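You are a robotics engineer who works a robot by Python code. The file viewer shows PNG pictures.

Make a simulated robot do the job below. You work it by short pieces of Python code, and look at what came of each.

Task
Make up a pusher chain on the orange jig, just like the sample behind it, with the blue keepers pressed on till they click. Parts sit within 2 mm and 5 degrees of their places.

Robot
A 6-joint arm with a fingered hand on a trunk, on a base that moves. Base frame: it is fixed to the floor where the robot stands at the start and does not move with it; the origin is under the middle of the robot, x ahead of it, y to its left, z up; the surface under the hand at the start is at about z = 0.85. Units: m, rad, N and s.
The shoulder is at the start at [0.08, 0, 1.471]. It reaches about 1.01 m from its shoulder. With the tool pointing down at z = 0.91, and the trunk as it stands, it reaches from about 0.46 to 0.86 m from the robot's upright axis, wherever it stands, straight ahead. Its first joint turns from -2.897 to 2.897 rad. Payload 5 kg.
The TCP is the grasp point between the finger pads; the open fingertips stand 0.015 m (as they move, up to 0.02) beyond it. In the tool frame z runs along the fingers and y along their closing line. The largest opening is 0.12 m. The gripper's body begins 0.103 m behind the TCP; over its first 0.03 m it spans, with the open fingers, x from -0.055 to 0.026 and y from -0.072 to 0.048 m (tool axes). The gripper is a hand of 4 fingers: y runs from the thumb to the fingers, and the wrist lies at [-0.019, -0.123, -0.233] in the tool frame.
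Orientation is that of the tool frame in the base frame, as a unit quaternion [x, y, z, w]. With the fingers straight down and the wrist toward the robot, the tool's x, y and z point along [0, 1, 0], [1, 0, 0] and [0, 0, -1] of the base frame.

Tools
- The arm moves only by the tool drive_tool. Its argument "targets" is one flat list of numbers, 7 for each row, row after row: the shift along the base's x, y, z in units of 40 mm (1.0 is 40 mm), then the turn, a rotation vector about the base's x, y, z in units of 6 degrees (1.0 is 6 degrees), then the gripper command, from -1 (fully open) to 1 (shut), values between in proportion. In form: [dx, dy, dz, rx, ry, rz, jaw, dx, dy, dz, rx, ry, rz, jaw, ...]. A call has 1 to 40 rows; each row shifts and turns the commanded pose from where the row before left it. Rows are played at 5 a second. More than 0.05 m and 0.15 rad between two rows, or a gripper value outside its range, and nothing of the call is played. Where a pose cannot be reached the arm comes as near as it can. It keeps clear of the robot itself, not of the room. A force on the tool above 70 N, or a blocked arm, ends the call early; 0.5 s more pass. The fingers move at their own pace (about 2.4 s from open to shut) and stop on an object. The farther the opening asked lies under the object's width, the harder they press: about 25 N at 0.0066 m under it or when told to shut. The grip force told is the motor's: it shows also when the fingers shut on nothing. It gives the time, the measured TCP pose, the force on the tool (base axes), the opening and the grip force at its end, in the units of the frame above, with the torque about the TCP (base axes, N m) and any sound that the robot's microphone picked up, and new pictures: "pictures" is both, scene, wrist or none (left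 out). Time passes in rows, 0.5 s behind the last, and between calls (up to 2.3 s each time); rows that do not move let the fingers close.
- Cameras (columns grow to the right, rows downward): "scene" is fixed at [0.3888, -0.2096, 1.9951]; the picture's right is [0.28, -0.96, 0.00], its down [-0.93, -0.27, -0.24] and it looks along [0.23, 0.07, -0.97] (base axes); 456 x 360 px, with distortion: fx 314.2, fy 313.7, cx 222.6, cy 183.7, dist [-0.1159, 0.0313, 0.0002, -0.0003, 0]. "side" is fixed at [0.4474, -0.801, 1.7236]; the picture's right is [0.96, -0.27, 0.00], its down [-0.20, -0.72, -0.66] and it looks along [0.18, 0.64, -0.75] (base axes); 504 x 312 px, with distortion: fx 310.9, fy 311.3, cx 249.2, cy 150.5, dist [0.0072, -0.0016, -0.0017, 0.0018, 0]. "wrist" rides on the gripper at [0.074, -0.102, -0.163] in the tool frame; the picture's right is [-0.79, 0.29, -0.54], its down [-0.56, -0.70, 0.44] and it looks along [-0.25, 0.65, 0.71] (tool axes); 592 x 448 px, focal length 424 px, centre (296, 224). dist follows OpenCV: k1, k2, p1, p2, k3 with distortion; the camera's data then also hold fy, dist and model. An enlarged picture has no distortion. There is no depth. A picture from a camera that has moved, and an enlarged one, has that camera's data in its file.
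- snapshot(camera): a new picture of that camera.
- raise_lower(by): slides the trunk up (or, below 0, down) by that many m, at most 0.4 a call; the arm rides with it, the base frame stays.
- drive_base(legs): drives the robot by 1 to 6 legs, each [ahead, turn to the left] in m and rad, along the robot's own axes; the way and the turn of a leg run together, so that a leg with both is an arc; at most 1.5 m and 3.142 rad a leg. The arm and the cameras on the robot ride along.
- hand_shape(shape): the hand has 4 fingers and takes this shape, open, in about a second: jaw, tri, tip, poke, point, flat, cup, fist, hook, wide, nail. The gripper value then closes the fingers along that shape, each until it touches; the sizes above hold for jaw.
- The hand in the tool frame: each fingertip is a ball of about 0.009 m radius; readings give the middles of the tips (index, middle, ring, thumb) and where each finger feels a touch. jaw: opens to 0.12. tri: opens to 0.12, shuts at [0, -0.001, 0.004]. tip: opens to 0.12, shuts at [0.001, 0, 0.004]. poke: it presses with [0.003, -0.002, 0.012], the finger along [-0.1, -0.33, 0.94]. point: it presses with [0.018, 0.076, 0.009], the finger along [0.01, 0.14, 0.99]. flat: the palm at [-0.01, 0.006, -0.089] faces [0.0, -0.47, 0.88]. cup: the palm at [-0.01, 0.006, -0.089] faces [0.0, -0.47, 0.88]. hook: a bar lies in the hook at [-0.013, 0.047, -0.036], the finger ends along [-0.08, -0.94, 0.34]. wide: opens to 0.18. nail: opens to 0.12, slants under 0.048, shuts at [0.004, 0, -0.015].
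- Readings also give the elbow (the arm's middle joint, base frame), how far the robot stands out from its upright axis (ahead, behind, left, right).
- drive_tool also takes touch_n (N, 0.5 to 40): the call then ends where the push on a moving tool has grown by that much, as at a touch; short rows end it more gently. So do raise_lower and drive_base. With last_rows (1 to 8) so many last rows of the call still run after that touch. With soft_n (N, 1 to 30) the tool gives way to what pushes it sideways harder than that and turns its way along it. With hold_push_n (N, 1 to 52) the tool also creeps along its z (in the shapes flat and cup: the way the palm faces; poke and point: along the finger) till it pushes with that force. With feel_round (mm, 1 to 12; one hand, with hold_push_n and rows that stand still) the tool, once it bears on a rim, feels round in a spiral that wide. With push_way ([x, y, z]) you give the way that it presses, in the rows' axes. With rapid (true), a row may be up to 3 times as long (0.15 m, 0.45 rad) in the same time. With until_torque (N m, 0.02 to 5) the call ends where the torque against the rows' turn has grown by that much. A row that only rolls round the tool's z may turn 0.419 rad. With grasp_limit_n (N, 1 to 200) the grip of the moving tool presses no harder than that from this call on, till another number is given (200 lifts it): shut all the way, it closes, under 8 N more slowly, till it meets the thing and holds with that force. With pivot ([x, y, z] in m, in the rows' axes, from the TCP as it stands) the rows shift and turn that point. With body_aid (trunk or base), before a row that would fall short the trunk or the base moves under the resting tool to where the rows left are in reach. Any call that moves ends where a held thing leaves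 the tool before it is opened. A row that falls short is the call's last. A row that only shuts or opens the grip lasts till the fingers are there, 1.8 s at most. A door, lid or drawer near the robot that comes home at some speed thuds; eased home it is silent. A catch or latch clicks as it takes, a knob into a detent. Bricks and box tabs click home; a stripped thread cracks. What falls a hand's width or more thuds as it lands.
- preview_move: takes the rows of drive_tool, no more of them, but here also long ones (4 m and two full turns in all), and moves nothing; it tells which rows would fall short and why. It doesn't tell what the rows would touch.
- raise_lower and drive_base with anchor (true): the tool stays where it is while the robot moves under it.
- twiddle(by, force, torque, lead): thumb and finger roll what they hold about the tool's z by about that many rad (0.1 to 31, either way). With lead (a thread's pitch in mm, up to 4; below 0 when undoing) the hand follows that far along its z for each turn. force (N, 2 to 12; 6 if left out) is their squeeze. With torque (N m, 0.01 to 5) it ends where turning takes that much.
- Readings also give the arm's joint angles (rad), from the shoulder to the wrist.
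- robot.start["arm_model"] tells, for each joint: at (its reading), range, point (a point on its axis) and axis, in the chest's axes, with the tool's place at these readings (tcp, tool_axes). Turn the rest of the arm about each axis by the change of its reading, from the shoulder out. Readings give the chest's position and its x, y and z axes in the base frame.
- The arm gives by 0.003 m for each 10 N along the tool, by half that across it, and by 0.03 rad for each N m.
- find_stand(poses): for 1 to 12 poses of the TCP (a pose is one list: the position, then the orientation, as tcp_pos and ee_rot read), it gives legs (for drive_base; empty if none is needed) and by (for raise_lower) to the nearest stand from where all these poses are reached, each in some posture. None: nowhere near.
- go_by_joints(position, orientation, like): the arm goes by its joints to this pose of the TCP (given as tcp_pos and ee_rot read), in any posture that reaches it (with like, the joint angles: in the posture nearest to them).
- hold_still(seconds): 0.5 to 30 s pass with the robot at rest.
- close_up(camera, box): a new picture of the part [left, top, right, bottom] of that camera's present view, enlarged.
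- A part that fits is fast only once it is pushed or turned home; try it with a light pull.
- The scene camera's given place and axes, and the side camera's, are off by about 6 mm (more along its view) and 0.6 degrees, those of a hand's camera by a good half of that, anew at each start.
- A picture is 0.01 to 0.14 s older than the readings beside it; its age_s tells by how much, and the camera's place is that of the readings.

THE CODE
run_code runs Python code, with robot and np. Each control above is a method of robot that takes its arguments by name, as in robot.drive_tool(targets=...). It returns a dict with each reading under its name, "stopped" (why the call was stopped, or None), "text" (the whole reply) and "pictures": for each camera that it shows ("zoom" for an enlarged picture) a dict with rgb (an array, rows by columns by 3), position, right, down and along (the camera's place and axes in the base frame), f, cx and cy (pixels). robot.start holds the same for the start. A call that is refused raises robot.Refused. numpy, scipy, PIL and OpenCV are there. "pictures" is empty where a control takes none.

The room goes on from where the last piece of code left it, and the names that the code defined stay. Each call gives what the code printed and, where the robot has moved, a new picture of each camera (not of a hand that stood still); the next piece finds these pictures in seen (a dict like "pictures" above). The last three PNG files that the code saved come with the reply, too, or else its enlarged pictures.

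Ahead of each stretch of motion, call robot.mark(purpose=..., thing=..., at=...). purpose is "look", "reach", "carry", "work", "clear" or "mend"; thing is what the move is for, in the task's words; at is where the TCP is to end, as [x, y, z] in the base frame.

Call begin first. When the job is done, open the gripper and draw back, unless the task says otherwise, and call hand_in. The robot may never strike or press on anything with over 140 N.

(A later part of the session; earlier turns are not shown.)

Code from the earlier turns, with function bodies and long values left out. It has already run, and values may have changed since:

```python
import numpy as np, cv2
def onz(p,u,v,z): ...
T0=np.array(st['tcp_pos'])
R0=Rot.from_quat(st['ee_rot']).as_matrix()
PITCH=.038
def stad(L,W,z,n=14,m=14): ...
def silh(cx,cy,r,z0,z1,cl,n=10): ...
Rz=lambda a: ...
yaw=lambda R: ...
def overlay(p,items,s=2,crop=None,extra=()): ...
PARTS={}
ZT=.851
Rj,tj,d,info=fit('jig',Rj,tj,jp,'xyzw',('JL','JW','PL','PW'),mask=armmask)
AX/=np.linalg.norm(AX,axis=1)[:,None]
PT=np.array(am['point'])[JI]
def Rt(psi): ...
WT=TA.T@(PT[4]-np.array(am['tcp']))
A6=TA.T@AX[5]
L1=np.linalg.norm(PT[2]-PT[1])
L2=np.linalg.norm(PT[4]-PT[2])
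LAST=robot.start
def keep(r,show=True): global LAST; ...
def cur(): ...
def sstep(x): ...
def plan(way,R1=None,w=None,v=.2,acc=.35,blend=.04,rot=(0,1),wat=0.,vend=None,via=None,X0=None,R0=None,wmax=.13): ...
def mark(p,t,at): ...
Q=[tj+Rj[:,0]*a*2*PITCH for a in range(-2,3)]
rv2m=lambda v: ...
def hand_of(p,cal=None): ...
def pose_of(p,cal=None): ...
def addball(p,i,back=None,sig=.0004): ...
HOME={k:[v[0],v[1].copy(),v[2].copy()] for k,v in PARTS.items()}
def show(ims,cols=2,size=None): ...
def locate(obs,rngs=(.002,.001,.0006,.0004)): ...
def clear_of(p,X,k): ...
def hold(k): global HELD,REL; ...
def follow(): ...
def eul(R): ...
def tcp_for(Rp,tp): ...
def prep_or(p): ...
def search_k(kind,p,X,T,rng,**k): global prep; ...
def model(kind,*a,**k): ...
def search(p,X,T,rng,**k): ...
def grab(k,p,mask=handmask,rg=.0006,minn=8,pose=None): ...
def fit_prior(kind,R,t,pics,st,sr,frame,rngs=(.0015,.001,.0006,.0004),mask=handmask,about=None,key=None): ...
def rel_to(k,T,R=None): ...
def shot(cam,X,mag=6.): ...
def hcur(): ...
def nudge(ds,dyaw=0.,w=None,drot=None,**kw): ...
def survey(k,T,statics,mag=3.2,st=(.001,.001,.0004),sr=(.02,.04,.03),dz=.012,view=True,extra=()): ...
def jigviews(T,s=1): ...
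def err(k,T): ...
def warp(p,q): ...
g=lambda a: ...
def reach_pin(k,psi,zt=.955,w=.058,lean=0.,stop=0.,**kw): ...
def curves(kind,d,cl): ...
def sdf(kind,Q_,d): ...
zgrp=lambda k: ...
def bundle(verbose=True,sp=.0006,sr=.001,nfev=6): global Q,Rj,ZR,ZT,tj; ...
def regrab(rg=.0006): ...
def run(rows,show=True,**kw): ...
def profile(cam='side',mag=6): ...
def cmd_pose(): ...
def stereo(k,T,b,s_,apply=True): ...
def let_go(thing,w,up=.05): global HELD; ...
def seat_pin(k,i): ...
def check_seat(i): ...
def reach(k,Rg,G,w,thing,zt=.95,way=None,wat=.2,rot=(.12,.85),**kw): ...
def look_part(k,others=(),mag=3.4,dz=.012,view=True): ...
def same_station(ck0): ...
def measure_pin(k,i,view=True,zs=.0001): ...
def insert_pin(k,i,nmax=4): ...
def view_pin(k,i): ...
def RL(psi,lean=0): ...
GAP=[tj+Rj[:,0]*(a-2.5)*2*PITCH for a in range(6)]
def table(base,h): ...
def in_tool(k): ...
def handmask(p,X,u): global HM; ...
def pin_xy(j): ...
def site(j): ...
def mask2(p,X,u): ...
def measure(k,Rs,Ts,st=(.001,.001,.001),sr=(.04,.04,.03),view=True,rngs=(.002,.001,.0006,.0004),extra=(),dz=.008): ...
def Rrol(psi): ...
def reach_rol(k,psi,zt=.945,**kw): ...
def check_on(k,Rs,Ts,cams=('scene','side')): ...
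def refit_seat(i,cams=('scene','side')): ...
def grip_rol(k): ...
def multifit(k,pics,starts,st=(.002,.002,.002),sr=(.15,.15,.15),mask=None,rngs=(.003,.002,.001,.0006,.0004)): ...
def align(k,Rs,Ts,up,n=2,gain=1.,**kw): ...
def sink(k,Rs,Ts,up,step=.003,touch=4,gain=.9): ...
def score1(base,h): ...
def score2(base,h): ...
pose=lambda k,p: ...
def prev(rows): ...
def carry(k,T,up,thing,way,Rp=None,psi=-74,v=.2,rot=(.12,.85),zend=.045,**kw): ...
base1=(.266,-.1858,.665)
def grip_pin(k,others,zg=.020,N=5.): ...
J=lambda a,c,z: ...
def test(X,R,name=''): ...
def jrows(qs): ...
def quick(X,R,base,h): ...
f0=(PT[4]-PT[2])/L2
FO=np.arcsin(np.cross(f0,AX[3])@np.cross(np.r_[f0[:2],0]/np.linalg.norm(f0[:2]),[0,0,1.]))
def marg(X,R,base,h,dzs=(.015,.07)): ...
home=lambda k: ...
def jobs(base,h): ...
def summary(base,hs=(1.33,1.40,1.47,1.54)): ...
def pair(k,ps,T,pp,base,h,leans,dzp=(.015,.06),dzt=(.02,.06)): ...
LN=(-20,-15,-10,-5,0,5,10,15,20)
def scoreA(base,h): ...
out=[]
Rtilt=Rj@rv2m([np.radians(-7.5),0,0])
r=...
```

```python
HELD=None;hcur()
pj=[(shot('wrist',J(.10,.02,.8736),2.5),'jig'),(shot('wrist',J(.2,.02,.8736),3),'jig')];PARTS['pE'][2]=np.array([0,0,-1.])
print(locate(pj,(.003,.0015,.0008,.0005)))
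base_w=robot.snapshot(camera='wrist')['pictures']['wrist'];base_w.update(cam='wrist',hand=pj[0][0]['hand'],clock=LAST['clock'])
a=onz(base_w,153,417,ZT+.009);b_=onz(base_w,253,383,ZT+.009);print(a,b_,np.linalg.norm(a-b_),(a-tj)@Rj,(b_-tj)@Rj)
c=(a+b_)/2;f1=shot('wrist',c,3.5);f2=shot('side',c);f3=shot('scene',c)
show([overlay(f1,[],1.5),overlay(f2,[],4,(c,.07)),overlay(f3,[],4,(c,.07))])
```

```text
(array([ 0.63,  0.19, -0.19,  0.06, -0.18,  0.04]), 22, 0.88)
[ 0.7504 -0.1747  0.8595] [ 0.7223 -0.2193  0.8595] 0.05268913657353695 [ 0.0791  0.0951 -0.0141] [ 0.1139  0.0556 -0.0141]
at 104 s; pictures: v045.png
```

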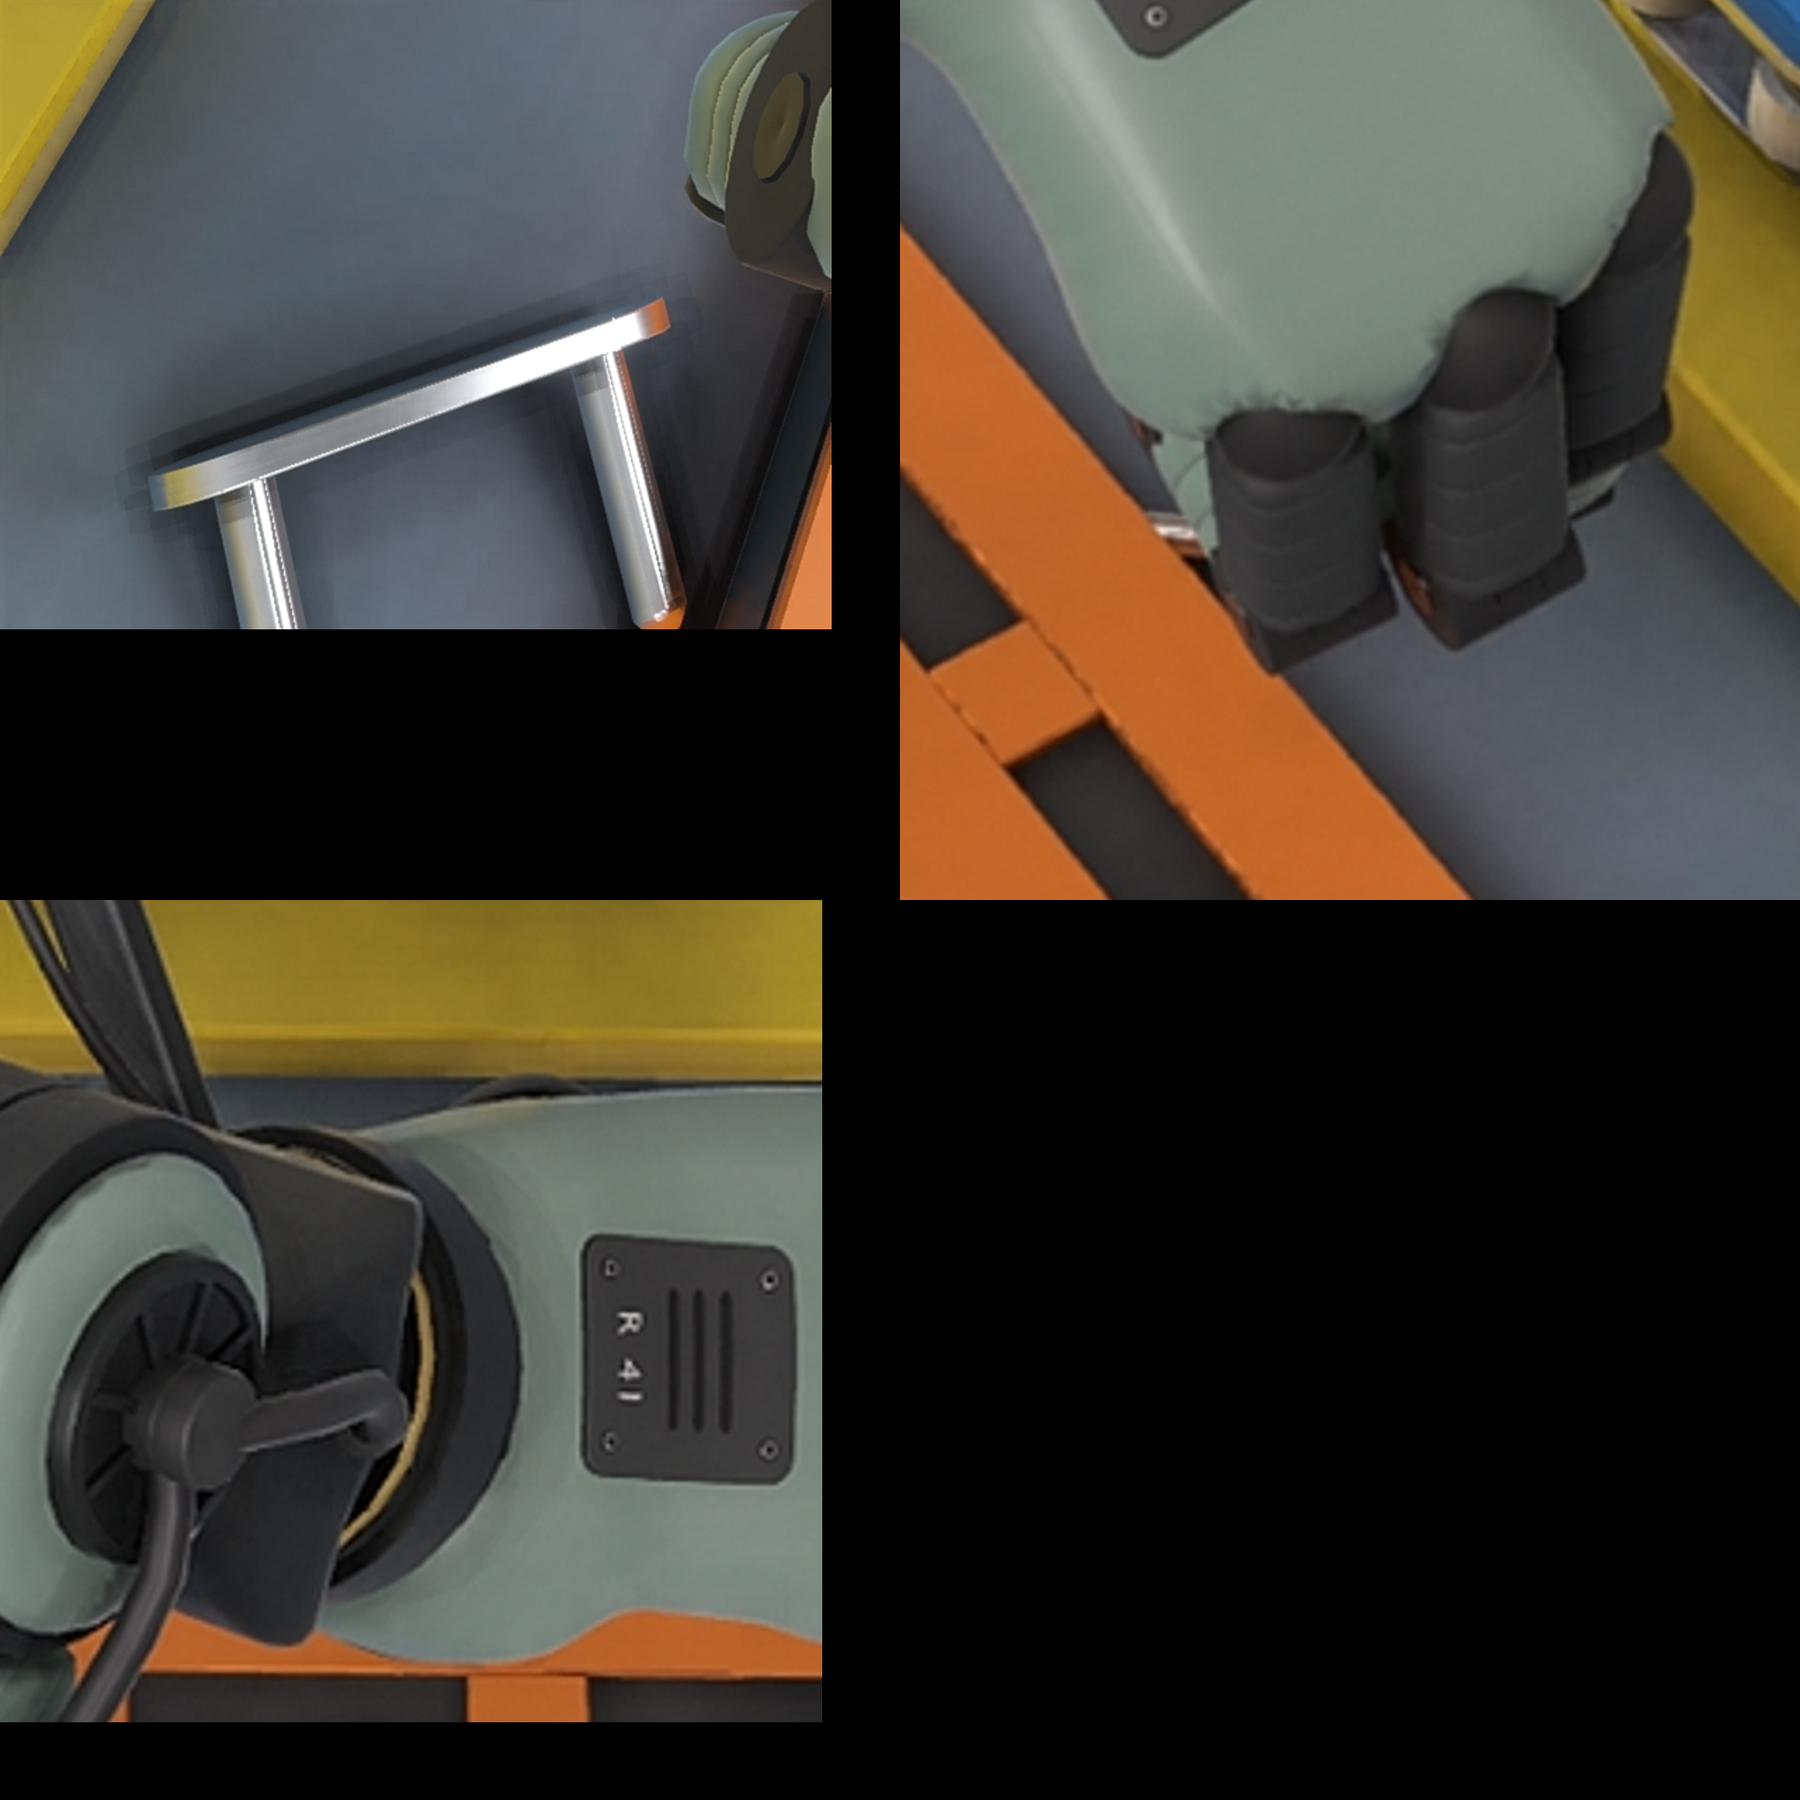

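```python
ex=(b_-a)/np.linalg.norm(b_-a);dp=np.cross([0,0,1.],ex)*-1   # the way the pins point
print(np.degrees(np.arctan2(dp[1],dp[0])))
al=np.radians(11.3);ez=dp*np.cos(al)-np.array([0,0,1.])*np.sin(al);R=np.c_[ex,np.cross(ez,ex),ez];t=np.r_[c[:2],ZT+.0085*np.cos(al)+.003*np.sin(al)]-dp*.0012
_c3=curves
def curves(kind,d,cl):
    if kind!='pinside': return _c3(kind,d,cl)
    h=PITCH/2;C=[(*stad(PITCH+d['W'],d['W'],d['t']-.0002),'near'),(*stad(PITCH+d['W'],d['W'],.0002),'near')]
    for s in (h,-h): C+=[(*silh(s,0,d['rp'],.008,d['hp']-.004,cl,12),'all')]
    return C
R,t,info=fit_prior('pinside',R,t,[f1],(.003,.003,.0001),(.003,.003,.1),np.eye(3),rngs=(.003,.002,.001,.0005));print(info,t,(t-tj)@Rj)
FALL=(R,t);show([overlay(f1,[('pinside',R,t)],1.6)],1)
dp=np.r_[R[:2,2],0];dp/=np.linalg.norm(dp);psiF=np.degrees(np.arctan2(-dp[1],-dp[0]));print(psiF)
for hd_ in (38,50,55,60,65,70,75):
    base=(.266,-.1858,np.radians(hd_));h=1.47
    m=jobs(base,h);m['pDx']=marg(home('pD'),RL(96),base,h);m['flip']=marg(t,RL(psiF),base,h)
    print(hd_,' '.join('%s:%.2f'%(k,m[k]) for k in('flip','pDx','rC','rD','rE','rF','g2','g3','g4','g5','q2','q3','q4','t1','t3','t5','kE','kD','kC')))
```

```text
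147.79313427306923
{'dt': array([-1.03, -0.16,  0.  ]), 'dr': array([0.02, 0.03, 0.19]), 'n': [85], 'inl': 0.79} [ 0.7364 -0.1978  0.8594] [ 0.0973  0.0751 -0.0142]
-32.02189645705298
38 flip:0.06 pDx:-0.02 rC:0.37 rD:0.27 rE:0.37 rF:0.16 g2:-0.10 g3:0.02 g4:0.10 g5:0.14 q2:-0.03 q3:0.06 q4:0.13 t1:-0.15 t3:0.12 t5:0.14 kE:0.20 kD:0.18 kC:0.04
50 flip:0.10 pDx:-0.20 rC:0.37 rD:0.27 rE:0.37 rF:0.18 g2:-0.00 g3:0.09 g4:0.13 g5:0.14 q2:0.05 q3:0.11 q4:0.14 t1:-0.03 t3:0.17 t5:0.14 kE:0.21 kD:0.14 kC:0.08
55 flip:0.11 pDx:-0.22 rC:0.38 rD:0.27 rE:0.35 rF:0.19 g2:0.03 g3:0.11 g4:0.14 g5:0.13 q2:0.08 q3:0.13 q4:0.14 t1:0.01 t3:0.19 t5:0.13 kE:0.22 kD:0.13 kC:0.16
60 flip:0.12 pDx:-0.25 rC:0.38 rD:0.28 rE:0.33 rF:0.19 g2:0.06 g3:0.13 g4:0.15 g5:0.12 q2:0.10 q3:0.14 q4:0.14 t1:0.06 t3:0.20 t5:0.12 kE:0.23 kD:0.11 kC:0.17
65 flip:0.13 pDx:-0.28 rC:0.39 rD:0.28 rE:0.30 rF:0.20 g2:0.09 g3:0.14 g4:0.15 g5:0.11 q2:0.12 q3:0.15 q4:0.13 t1:0.09 t3:0.21 t5:0.11 kE:0.18 kD:0.09 kC:0.17
70 flip:0.14 pDx:-0.32 rC:0.40 rD:0.29 rE:0.28 rF:0.21 g2:0.11 g3:0.15 g4:0.15 g5:0.09 q2:0.14 q3:0.16 q4:0.13 t1:0.13 t3:0.22 t5:0.09 kE:0.09 kD:0.06 kC:0.17
75 flip:0.14 pDx:-0.37 rC:0.41 rD:0.30 rE:0.25 rF:0.19 g2:0.13 g3:0.16 g4:0.14 g5:0.07 q2:0.16 q3:0.16 q4:0.12 t1:0.16 t3:0.22 t5:0.08 kE:-0.05 kD:0.04 kC:0.18
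at 104 s; pictures: v046.png
```

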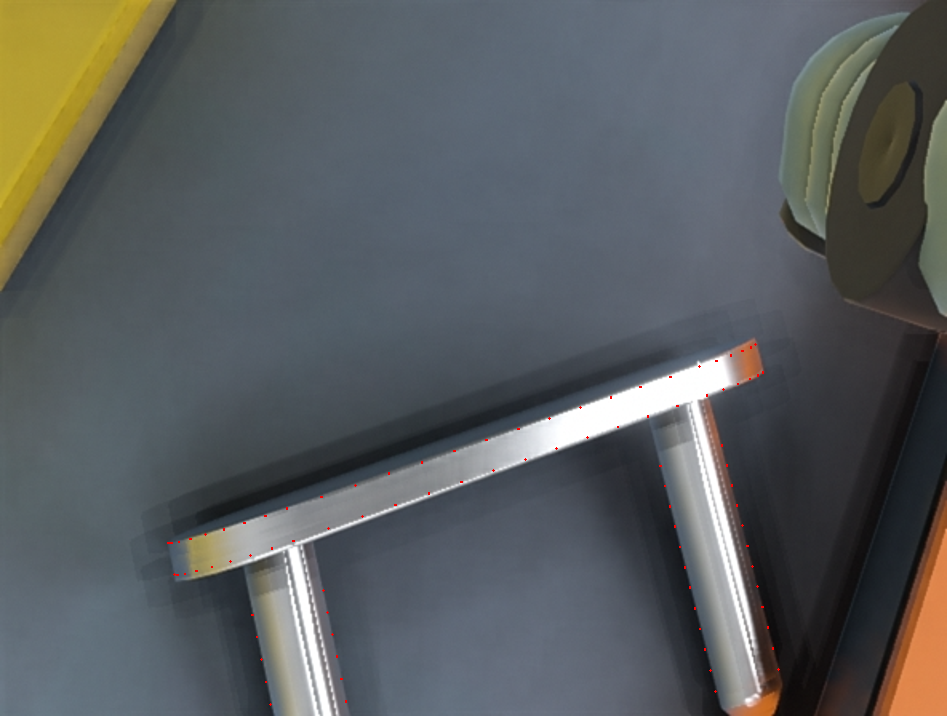

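```python
R,t=FALL;fw=-dp
ey=R[:,1]*np.sign(R[2,1]);Ctop=t+ey*.0085+R[:,2]*.003;print(Ctop,Ctop[2]-ZT)
Rg=Rt(psiF);thumb=np.array([.0002,-.0158,.003])
Bc=Ctop-fw*.0015+[0,0,.0089];G=Bc+[0,0,.005]-Rg@thumb
X0,R0_=cur();mark('mend','pin link',G)
rows=plan([G+[0,0,.02],G],Rg,.012,rot=(0,.7),vend=(.012,.04),X0=X0,R0=R0_,v=.12);prev(rows);run(rows,grasp_limit_n=5);print(LAST['fingertips'])
hcur();f1=shot('wrist',t,2.8);pj=[(shot('wrist',J(.0,.02,.8736),2.5),'jig'),(shot('wrist',J(.06,.02,.8736),2.5),'jig')]
try: print(locate(pj,(.003,.0015,.0008,.0005)))
except Exception as e: print('no jig edges')
R2,t2,info=fit_prior('pinside',R,t,[f1],(.002,.002,.0003),(.003,.003,.02),np.eye(3),rngs=(.002,.001,.0005));print(info)
X,Rh=hcur();Bn=X+Rh@np.array(LAST['fingertips'][3]);d_=Bn-(Bc+t2-t);print('thumb off: forward %.1f side %.1f up %.1f'%(d_@fw*1e3,d_@R[:,0]*1e3,d_[2]*1e3))
show([overlay(f1,[('pinside',R2,t2)],1.5),overlay(shot('side',t),[('pinside',R,t)],5,(t+[0,0,.01],.05),extra=[Bn])])
```

```text
[ 0.7325 -0.1954  0.8671] 0.016674816960798977
9 rows; every row is in reach
t=105.8 [ 0.7445 -0.2049  0.8864] psi -32.00 tilt [0.2  0.11] F [-0.2, -0.1, 0.0] M [0.0, 0.02, -0.02] w 0.0095 gf 0.0 stop: None ["joints allow a turn about the tool's z of: [1.222, -2.094]"]
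[[0.0028, 0.015, 0.0053], [-0.011, -0.0035, -0.0552], [-0.0334, -0.0078, -0.0645], [-0.0006, -0.0164, 0.0031]]
no jig edges
{'dt': array([-0.49, -0.93,  0.01]), 'dr': array([-0.02, -0.  ,  0.4 ]), 'n': [55], 'inl': 0.87}
thumb off: forward -0.9 side 1.3 up 6.4
at 106 s; pictures: scene, wrist, side, v047.png
```

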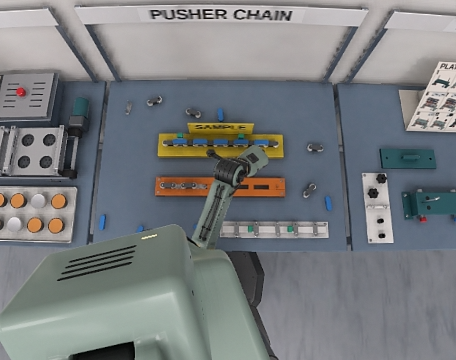

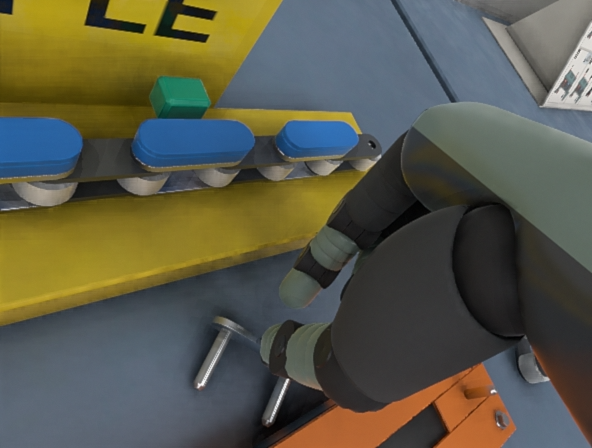

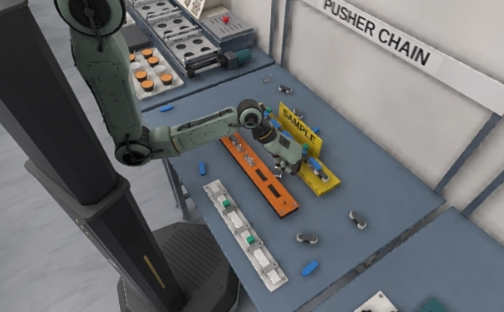

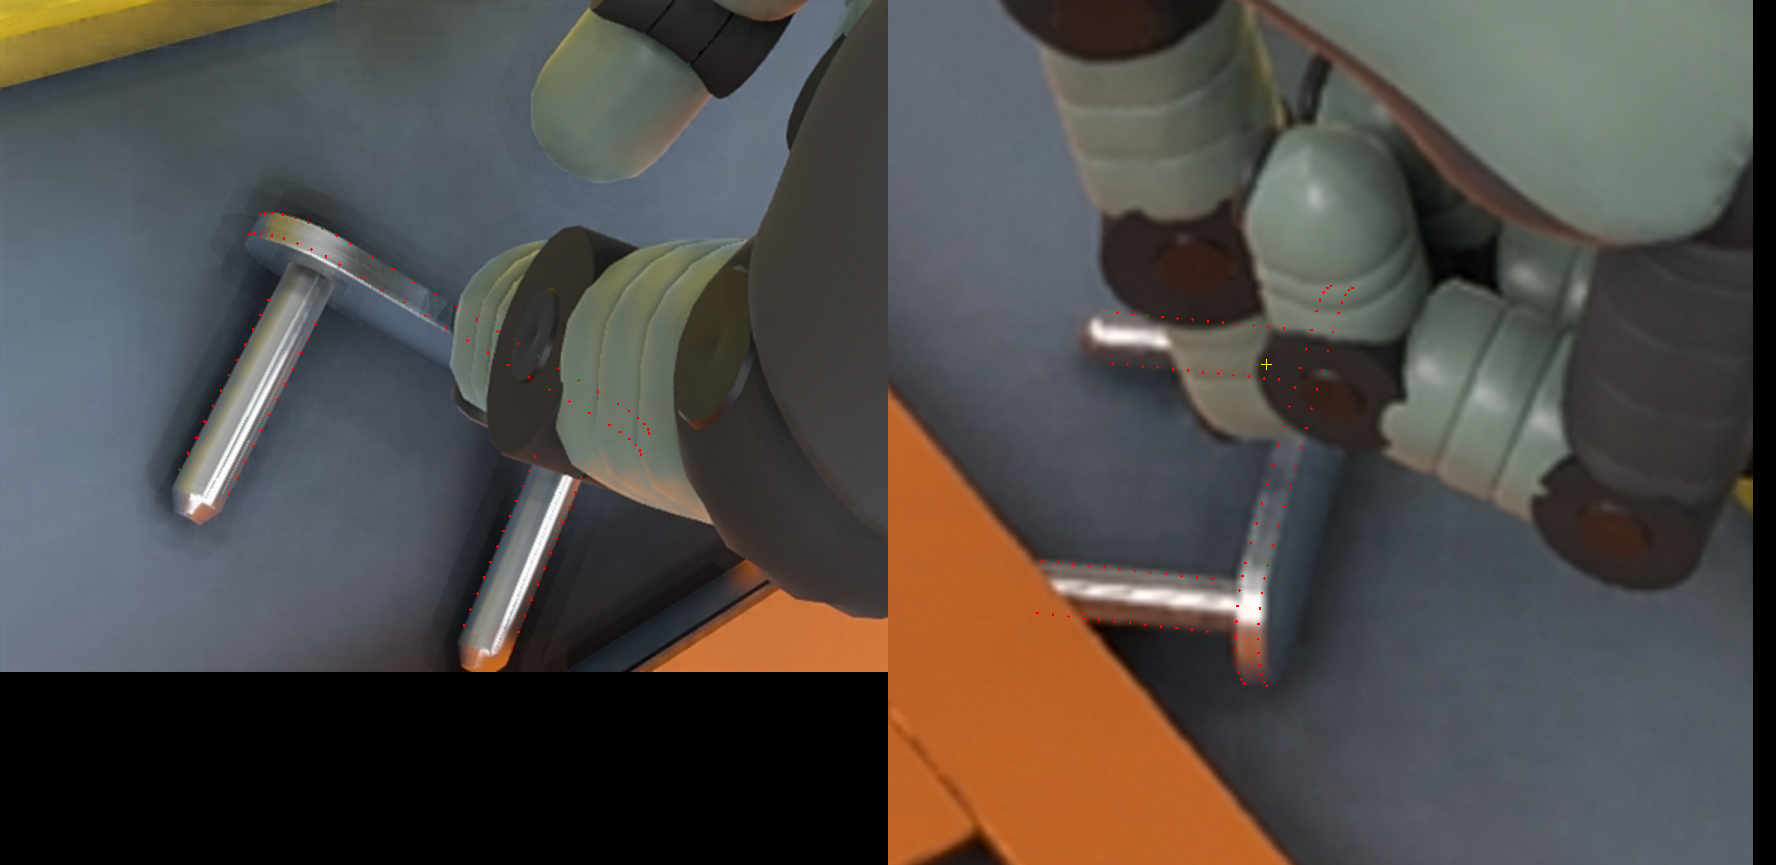

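```python
e=fw*.0003-R[:,0]*.001
nudge([e+[0,0,-.002],[0,0,-.002],[0,0,-.0015],[0,0,-.001],[0,0,-.0006]],touch_n=2.5);print(LAST['fingertips'])
f1=shot('wrist',t,2.8);X,Rh=hcur();Bn=X+Rh@np.array(LAST['fingertips'][3]);d_=Bn-Bc;print('thumb off: forward %.1f side %.1f up %.1f'%(d_@fw*1e3,d_@R[:,0]*1e3,d_[2]*1e3))
show([overlay(f1,[('pinside',R2,t2)],1.5),overlay(shot('side',t),[('pinside',R,t)],5,(t+[0,0,.01],.05),extra=[Bn])])
```

```text
t=107.1 [ 0.745  -0.2037  0.8789] psi -32.20 tilt [0.2  0.11] F [0.3, 0.2, 1.3] M [0.0, 0.03, 0.03] w 0.0096 gf 0.1 stop: None ['touch: [-, -, -, [0.0, -0.0138, 0.012]]', "joints allow a turn about the tool's z of: [1.222, -2.094]"]
[[0.0028, 0.015, 0.0053], [-0.011, -0.0035, -0.0552], [-0.0334, -0.0078, -0.0645], [-0.0006, -0.0164, 0.0031]]
thumb off: forward -0.5 side 0.2 up -0.5
at 107 s; pictures: scene, wrist, side, v048.png
```

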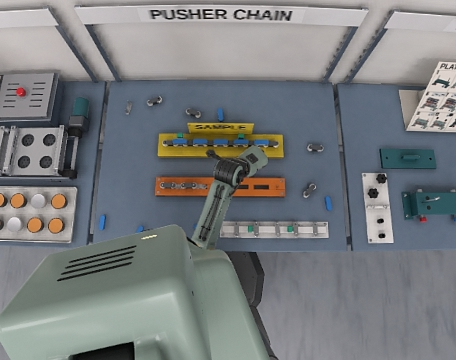

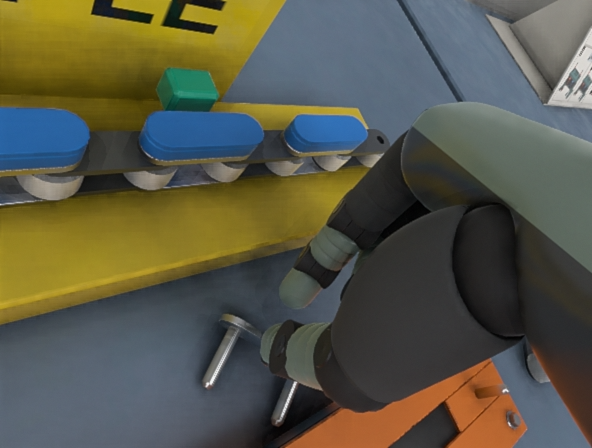

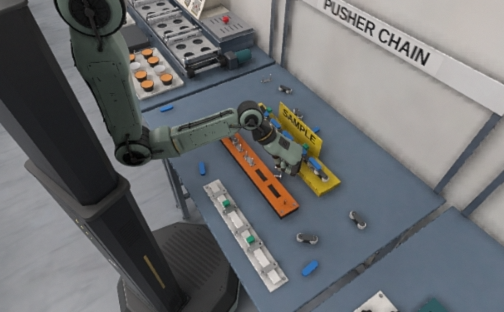

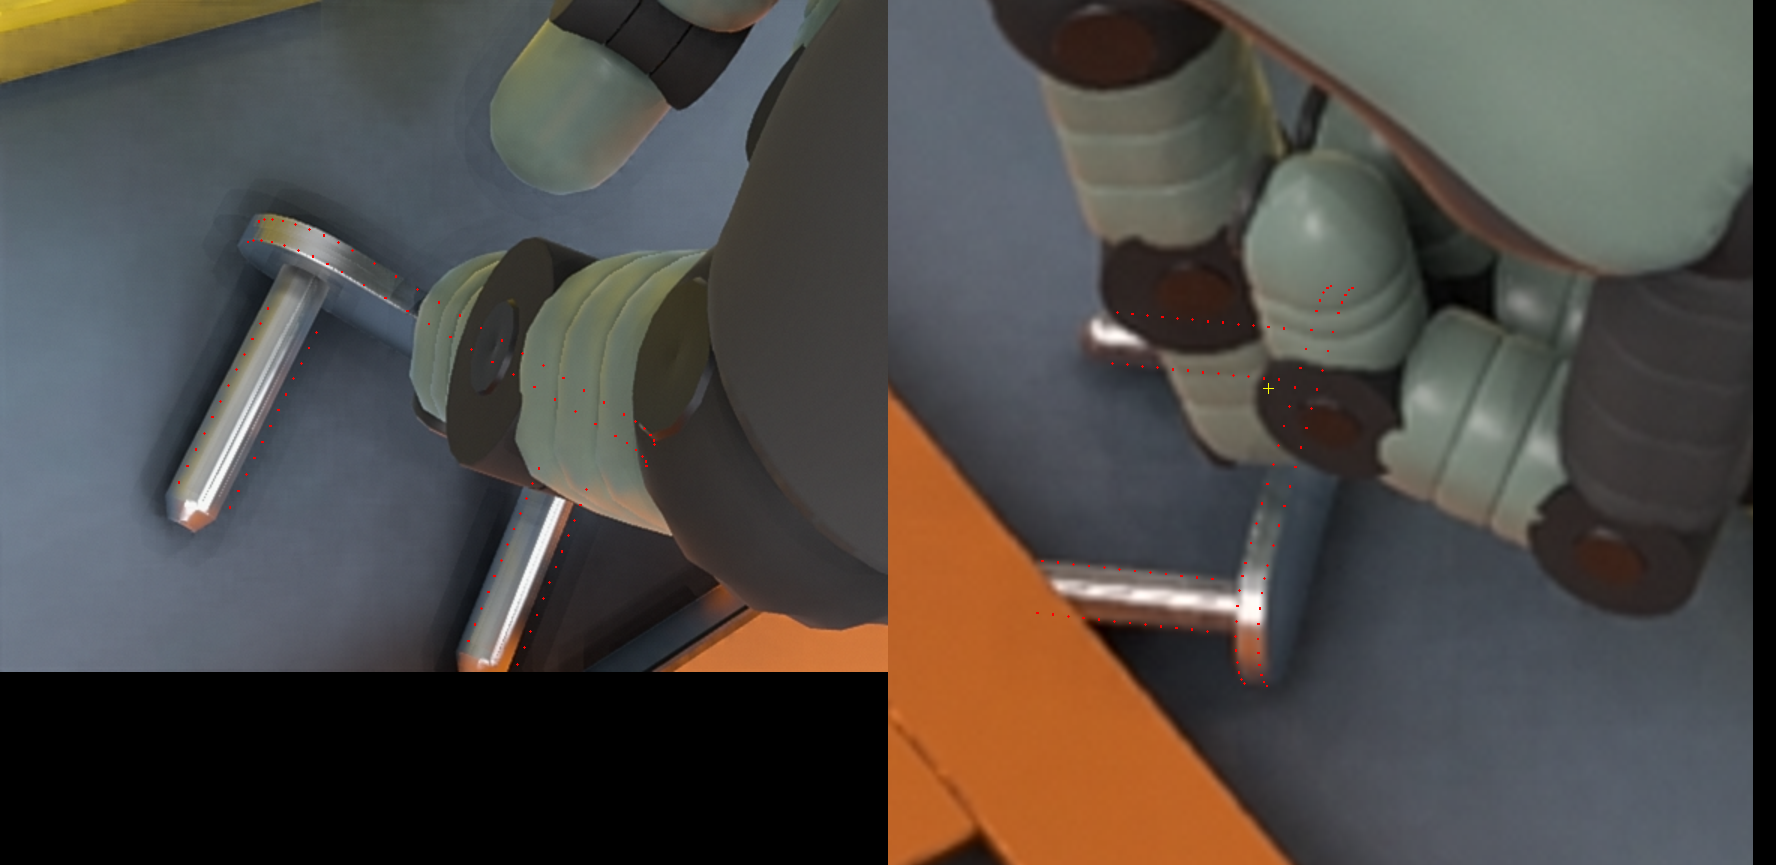

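```python
arc=np.array([(0,0),(1.5,.05),(3.3,.1),(5.5,.2),(7.8,.2),(10,0),(12.2,-.6),(14.3,-1.5),(16.2,-2.6),(18.5,-4.2),(20.5,-5)])*1e-3
nudge([fw*d[0]+[0,0,d[1]] for d in np.diff(arc,axis=0)])
f1=shot('wrist',t+fw*.01,2.8);show([overlay(f1,[],1.5),overlay(shot('side',t),[],5,(t+[0,0,.01],.05))])
```

```text
t=109.4 [ 0.7603 -0.2139  0.8715] psi -32.20 tilt [0.2  0.11] F [0.0, -0.4, 0.1] M [0.0, 0.02, 0.0] w 0.008 gf 0.1 stop: None ["joints allow a turn about the tool's z of: [1.396, -2.269]"]
at 109 s; pictures: scene, wrist, side, v049.png
```

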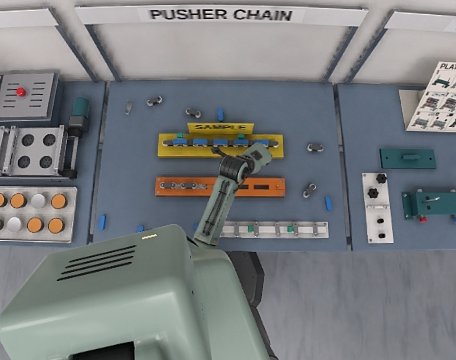

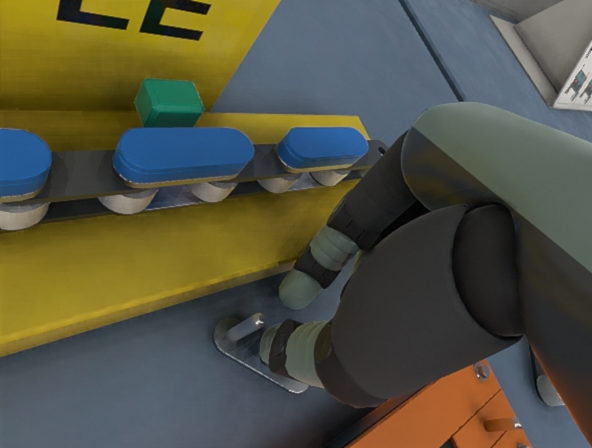

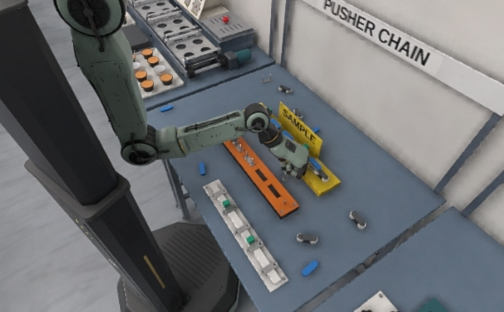

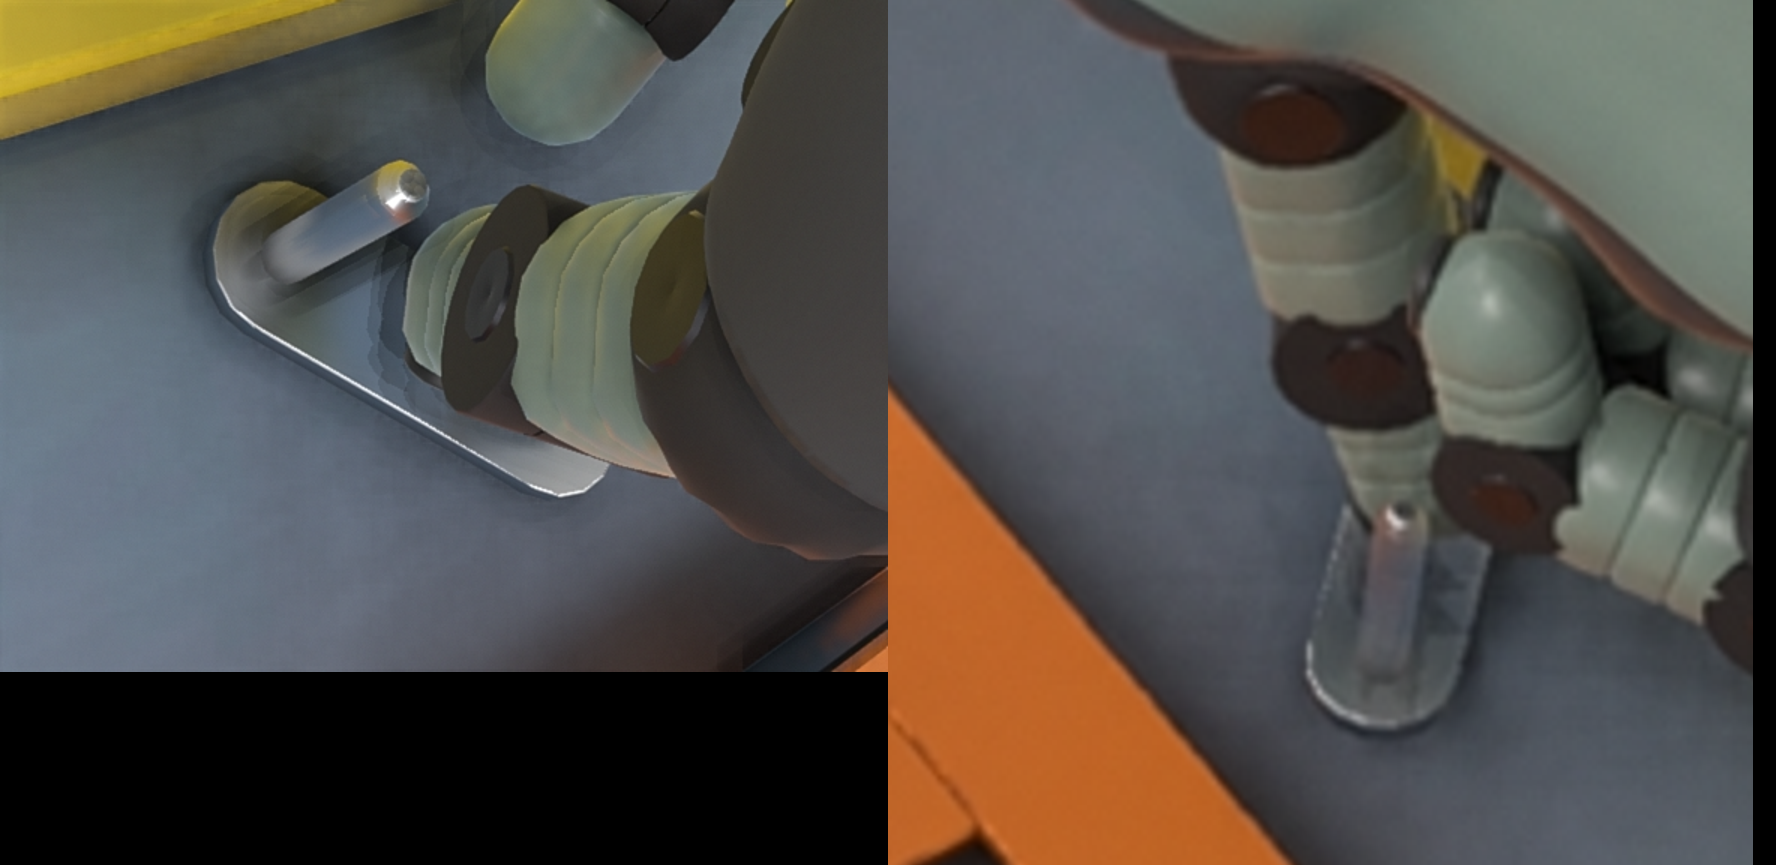

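```python
PARTS['pE'][1:]=Rz(np.radians(psiF+90)),np.r_[(t+fw*.0085)[:2],ZT]
R,t,info=fit_prior(*PARTS['pE'],[f1,shot('side',t)],(.003,.003,.0001),(.001,.001,.1),np.eye(3),rngs=(.004,.002,.001,.0005),mask=mask2);PARTS['pE'][1:]=R,t;print(info,t,yaw(R),(t-tj)@Rj)
X0,R0_=cur();Rg=Rt(yaw(R)-90)
run(plan([X0+[0,0,.035],t+[0,0,.08]],Rg,X0=X0,R0=R0_,v=.12))
keep(robot.hand_shape(shape='nail'));GW=.12;print(LAST['fingertips'])
nudge([[0,0,0]],w=.029);print(LAST['fingertips'])
show([profile(),overlay(shot('wrist',cur()[0],2.5),[],1.5)])
```

```text
{'dt': array([ 1.38, -0.52,  0.03]), 'dr': array([ 0.03, -0.01, -5.83]), 'n': [56, 24], 'inl': 0.79} [ 0.7449 -0.2029  0.8505] 52.15011093259353 [ 0.1045  0.0819 -0.0231]
t=110.7 [ 0.7473 -0.2031  0.9298] psi -37.43 tilt [-0.1  -0.05] F [-0.2, 0.3, 0.6] M [-0.02, -0.01, 0.02] w 0.008 gf 0.1 stop: None ["joints allow a turn about the tool's z of: [0.873, -1.92]"]
t=111.6 [ 0.7476 -0.2033  0.9294] psi -37.54 tilt [-0.1  -0.05] F [1.5, -0.2, 0.2] M [-0.01, 0.0, -0.03] w 0.1139 gf 0.1 stop: None []
[[0.0002, 0.0648, 0.0035], [-0.011, -0.0035, -0.0552], [-0.0334, -0.0078, -0.0645], [-0.0001, -0.0684, 0.0033]]
t=114.4 [ 0.7476 -0.2033  0.9294] psi -37.54 tilt [-0.1  -0.05] F [0.2, 0.6, 0.8] M [0.0, -0.01, 0.01] w 0.0303 gf 0.0 stop: None ['mean force: [0.11, 0.15, -0.04]', "joints allow a turn about the tool's z of: [0.873, -1.92]"]
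[[0.004, 0.0223, -0.0151], [-0.012, -0.005, -0.0562], [-0.0328, -0.0092, -0.065], [0.0035, -0.0264, -0.0181]]
at 114 s; pictures: scene, wrist, side, v050.png
```

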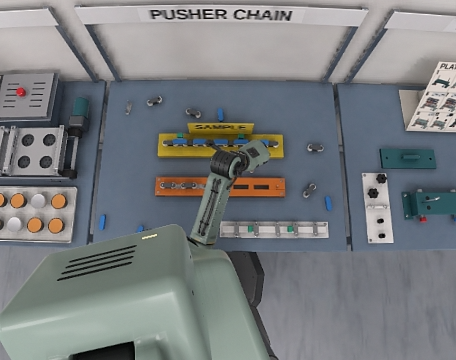

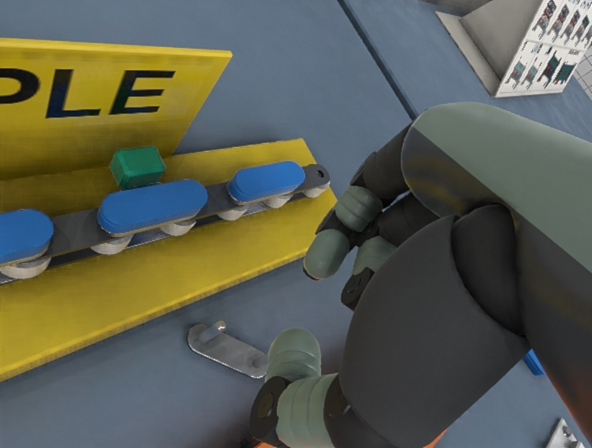

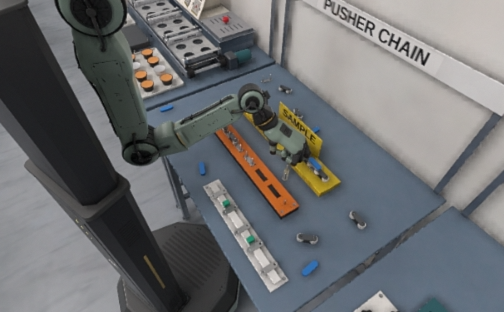

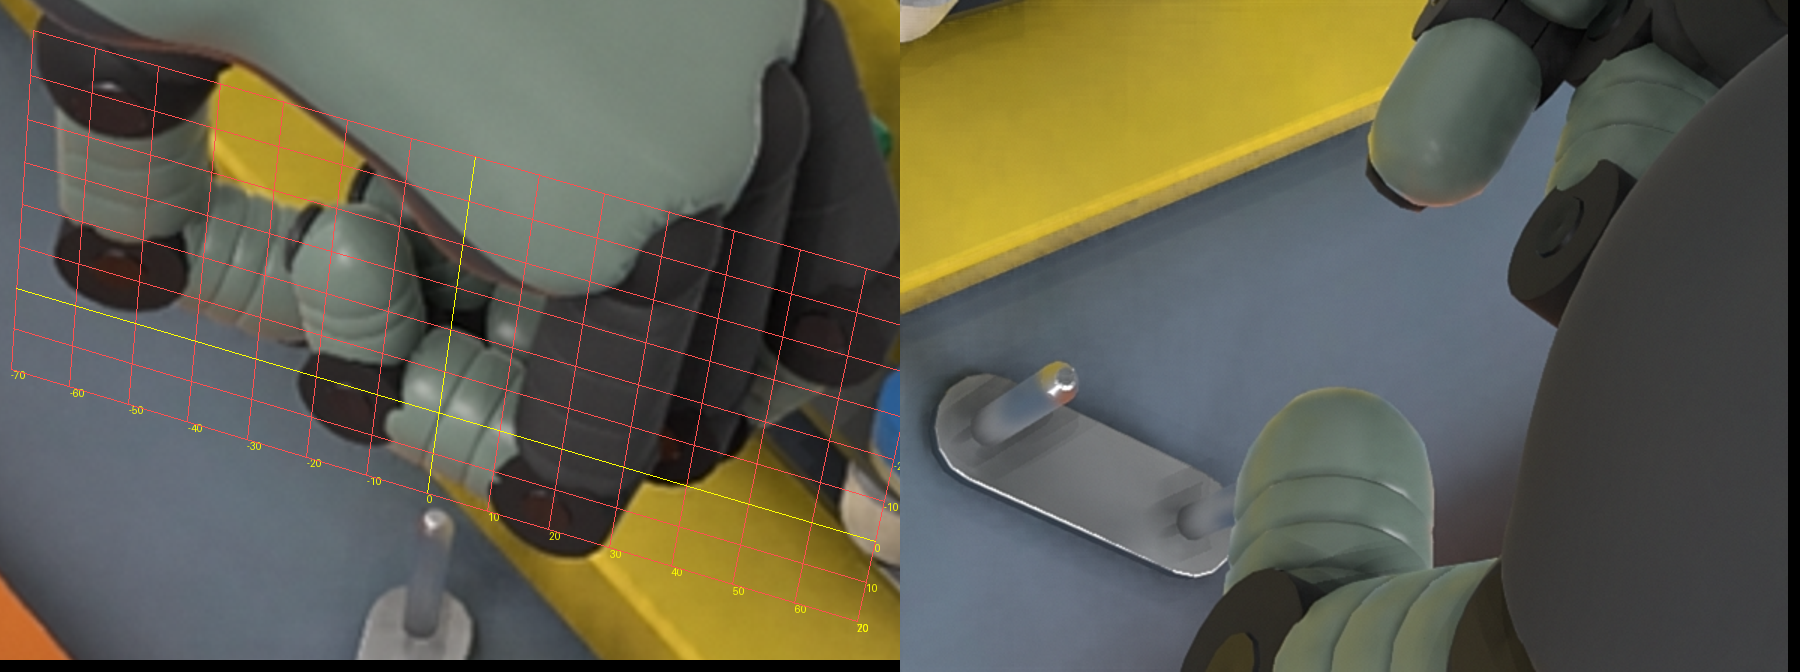

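```python
X,Rh=hcur();g1=shot('side',X+[0,0,.02]);g2=shot('wrist',X+Rh@[0,-.04,-.02],3);g3=shot('wrist',X+Rh@[0,.035,-.025],3.5);g4=shot('scene',X)
tp=X+np.array(LAST['fingertips'])@Rh.T
show([overlay(g1,[],1.78,extra=tp),overlay(g2,[],1.5,extra=tp),overlay(g3,[],1.5,extra=tp),overlay(g4,[],1.85,extra=tp)])
```

```text
at 114 s; pictures: v051.png
```

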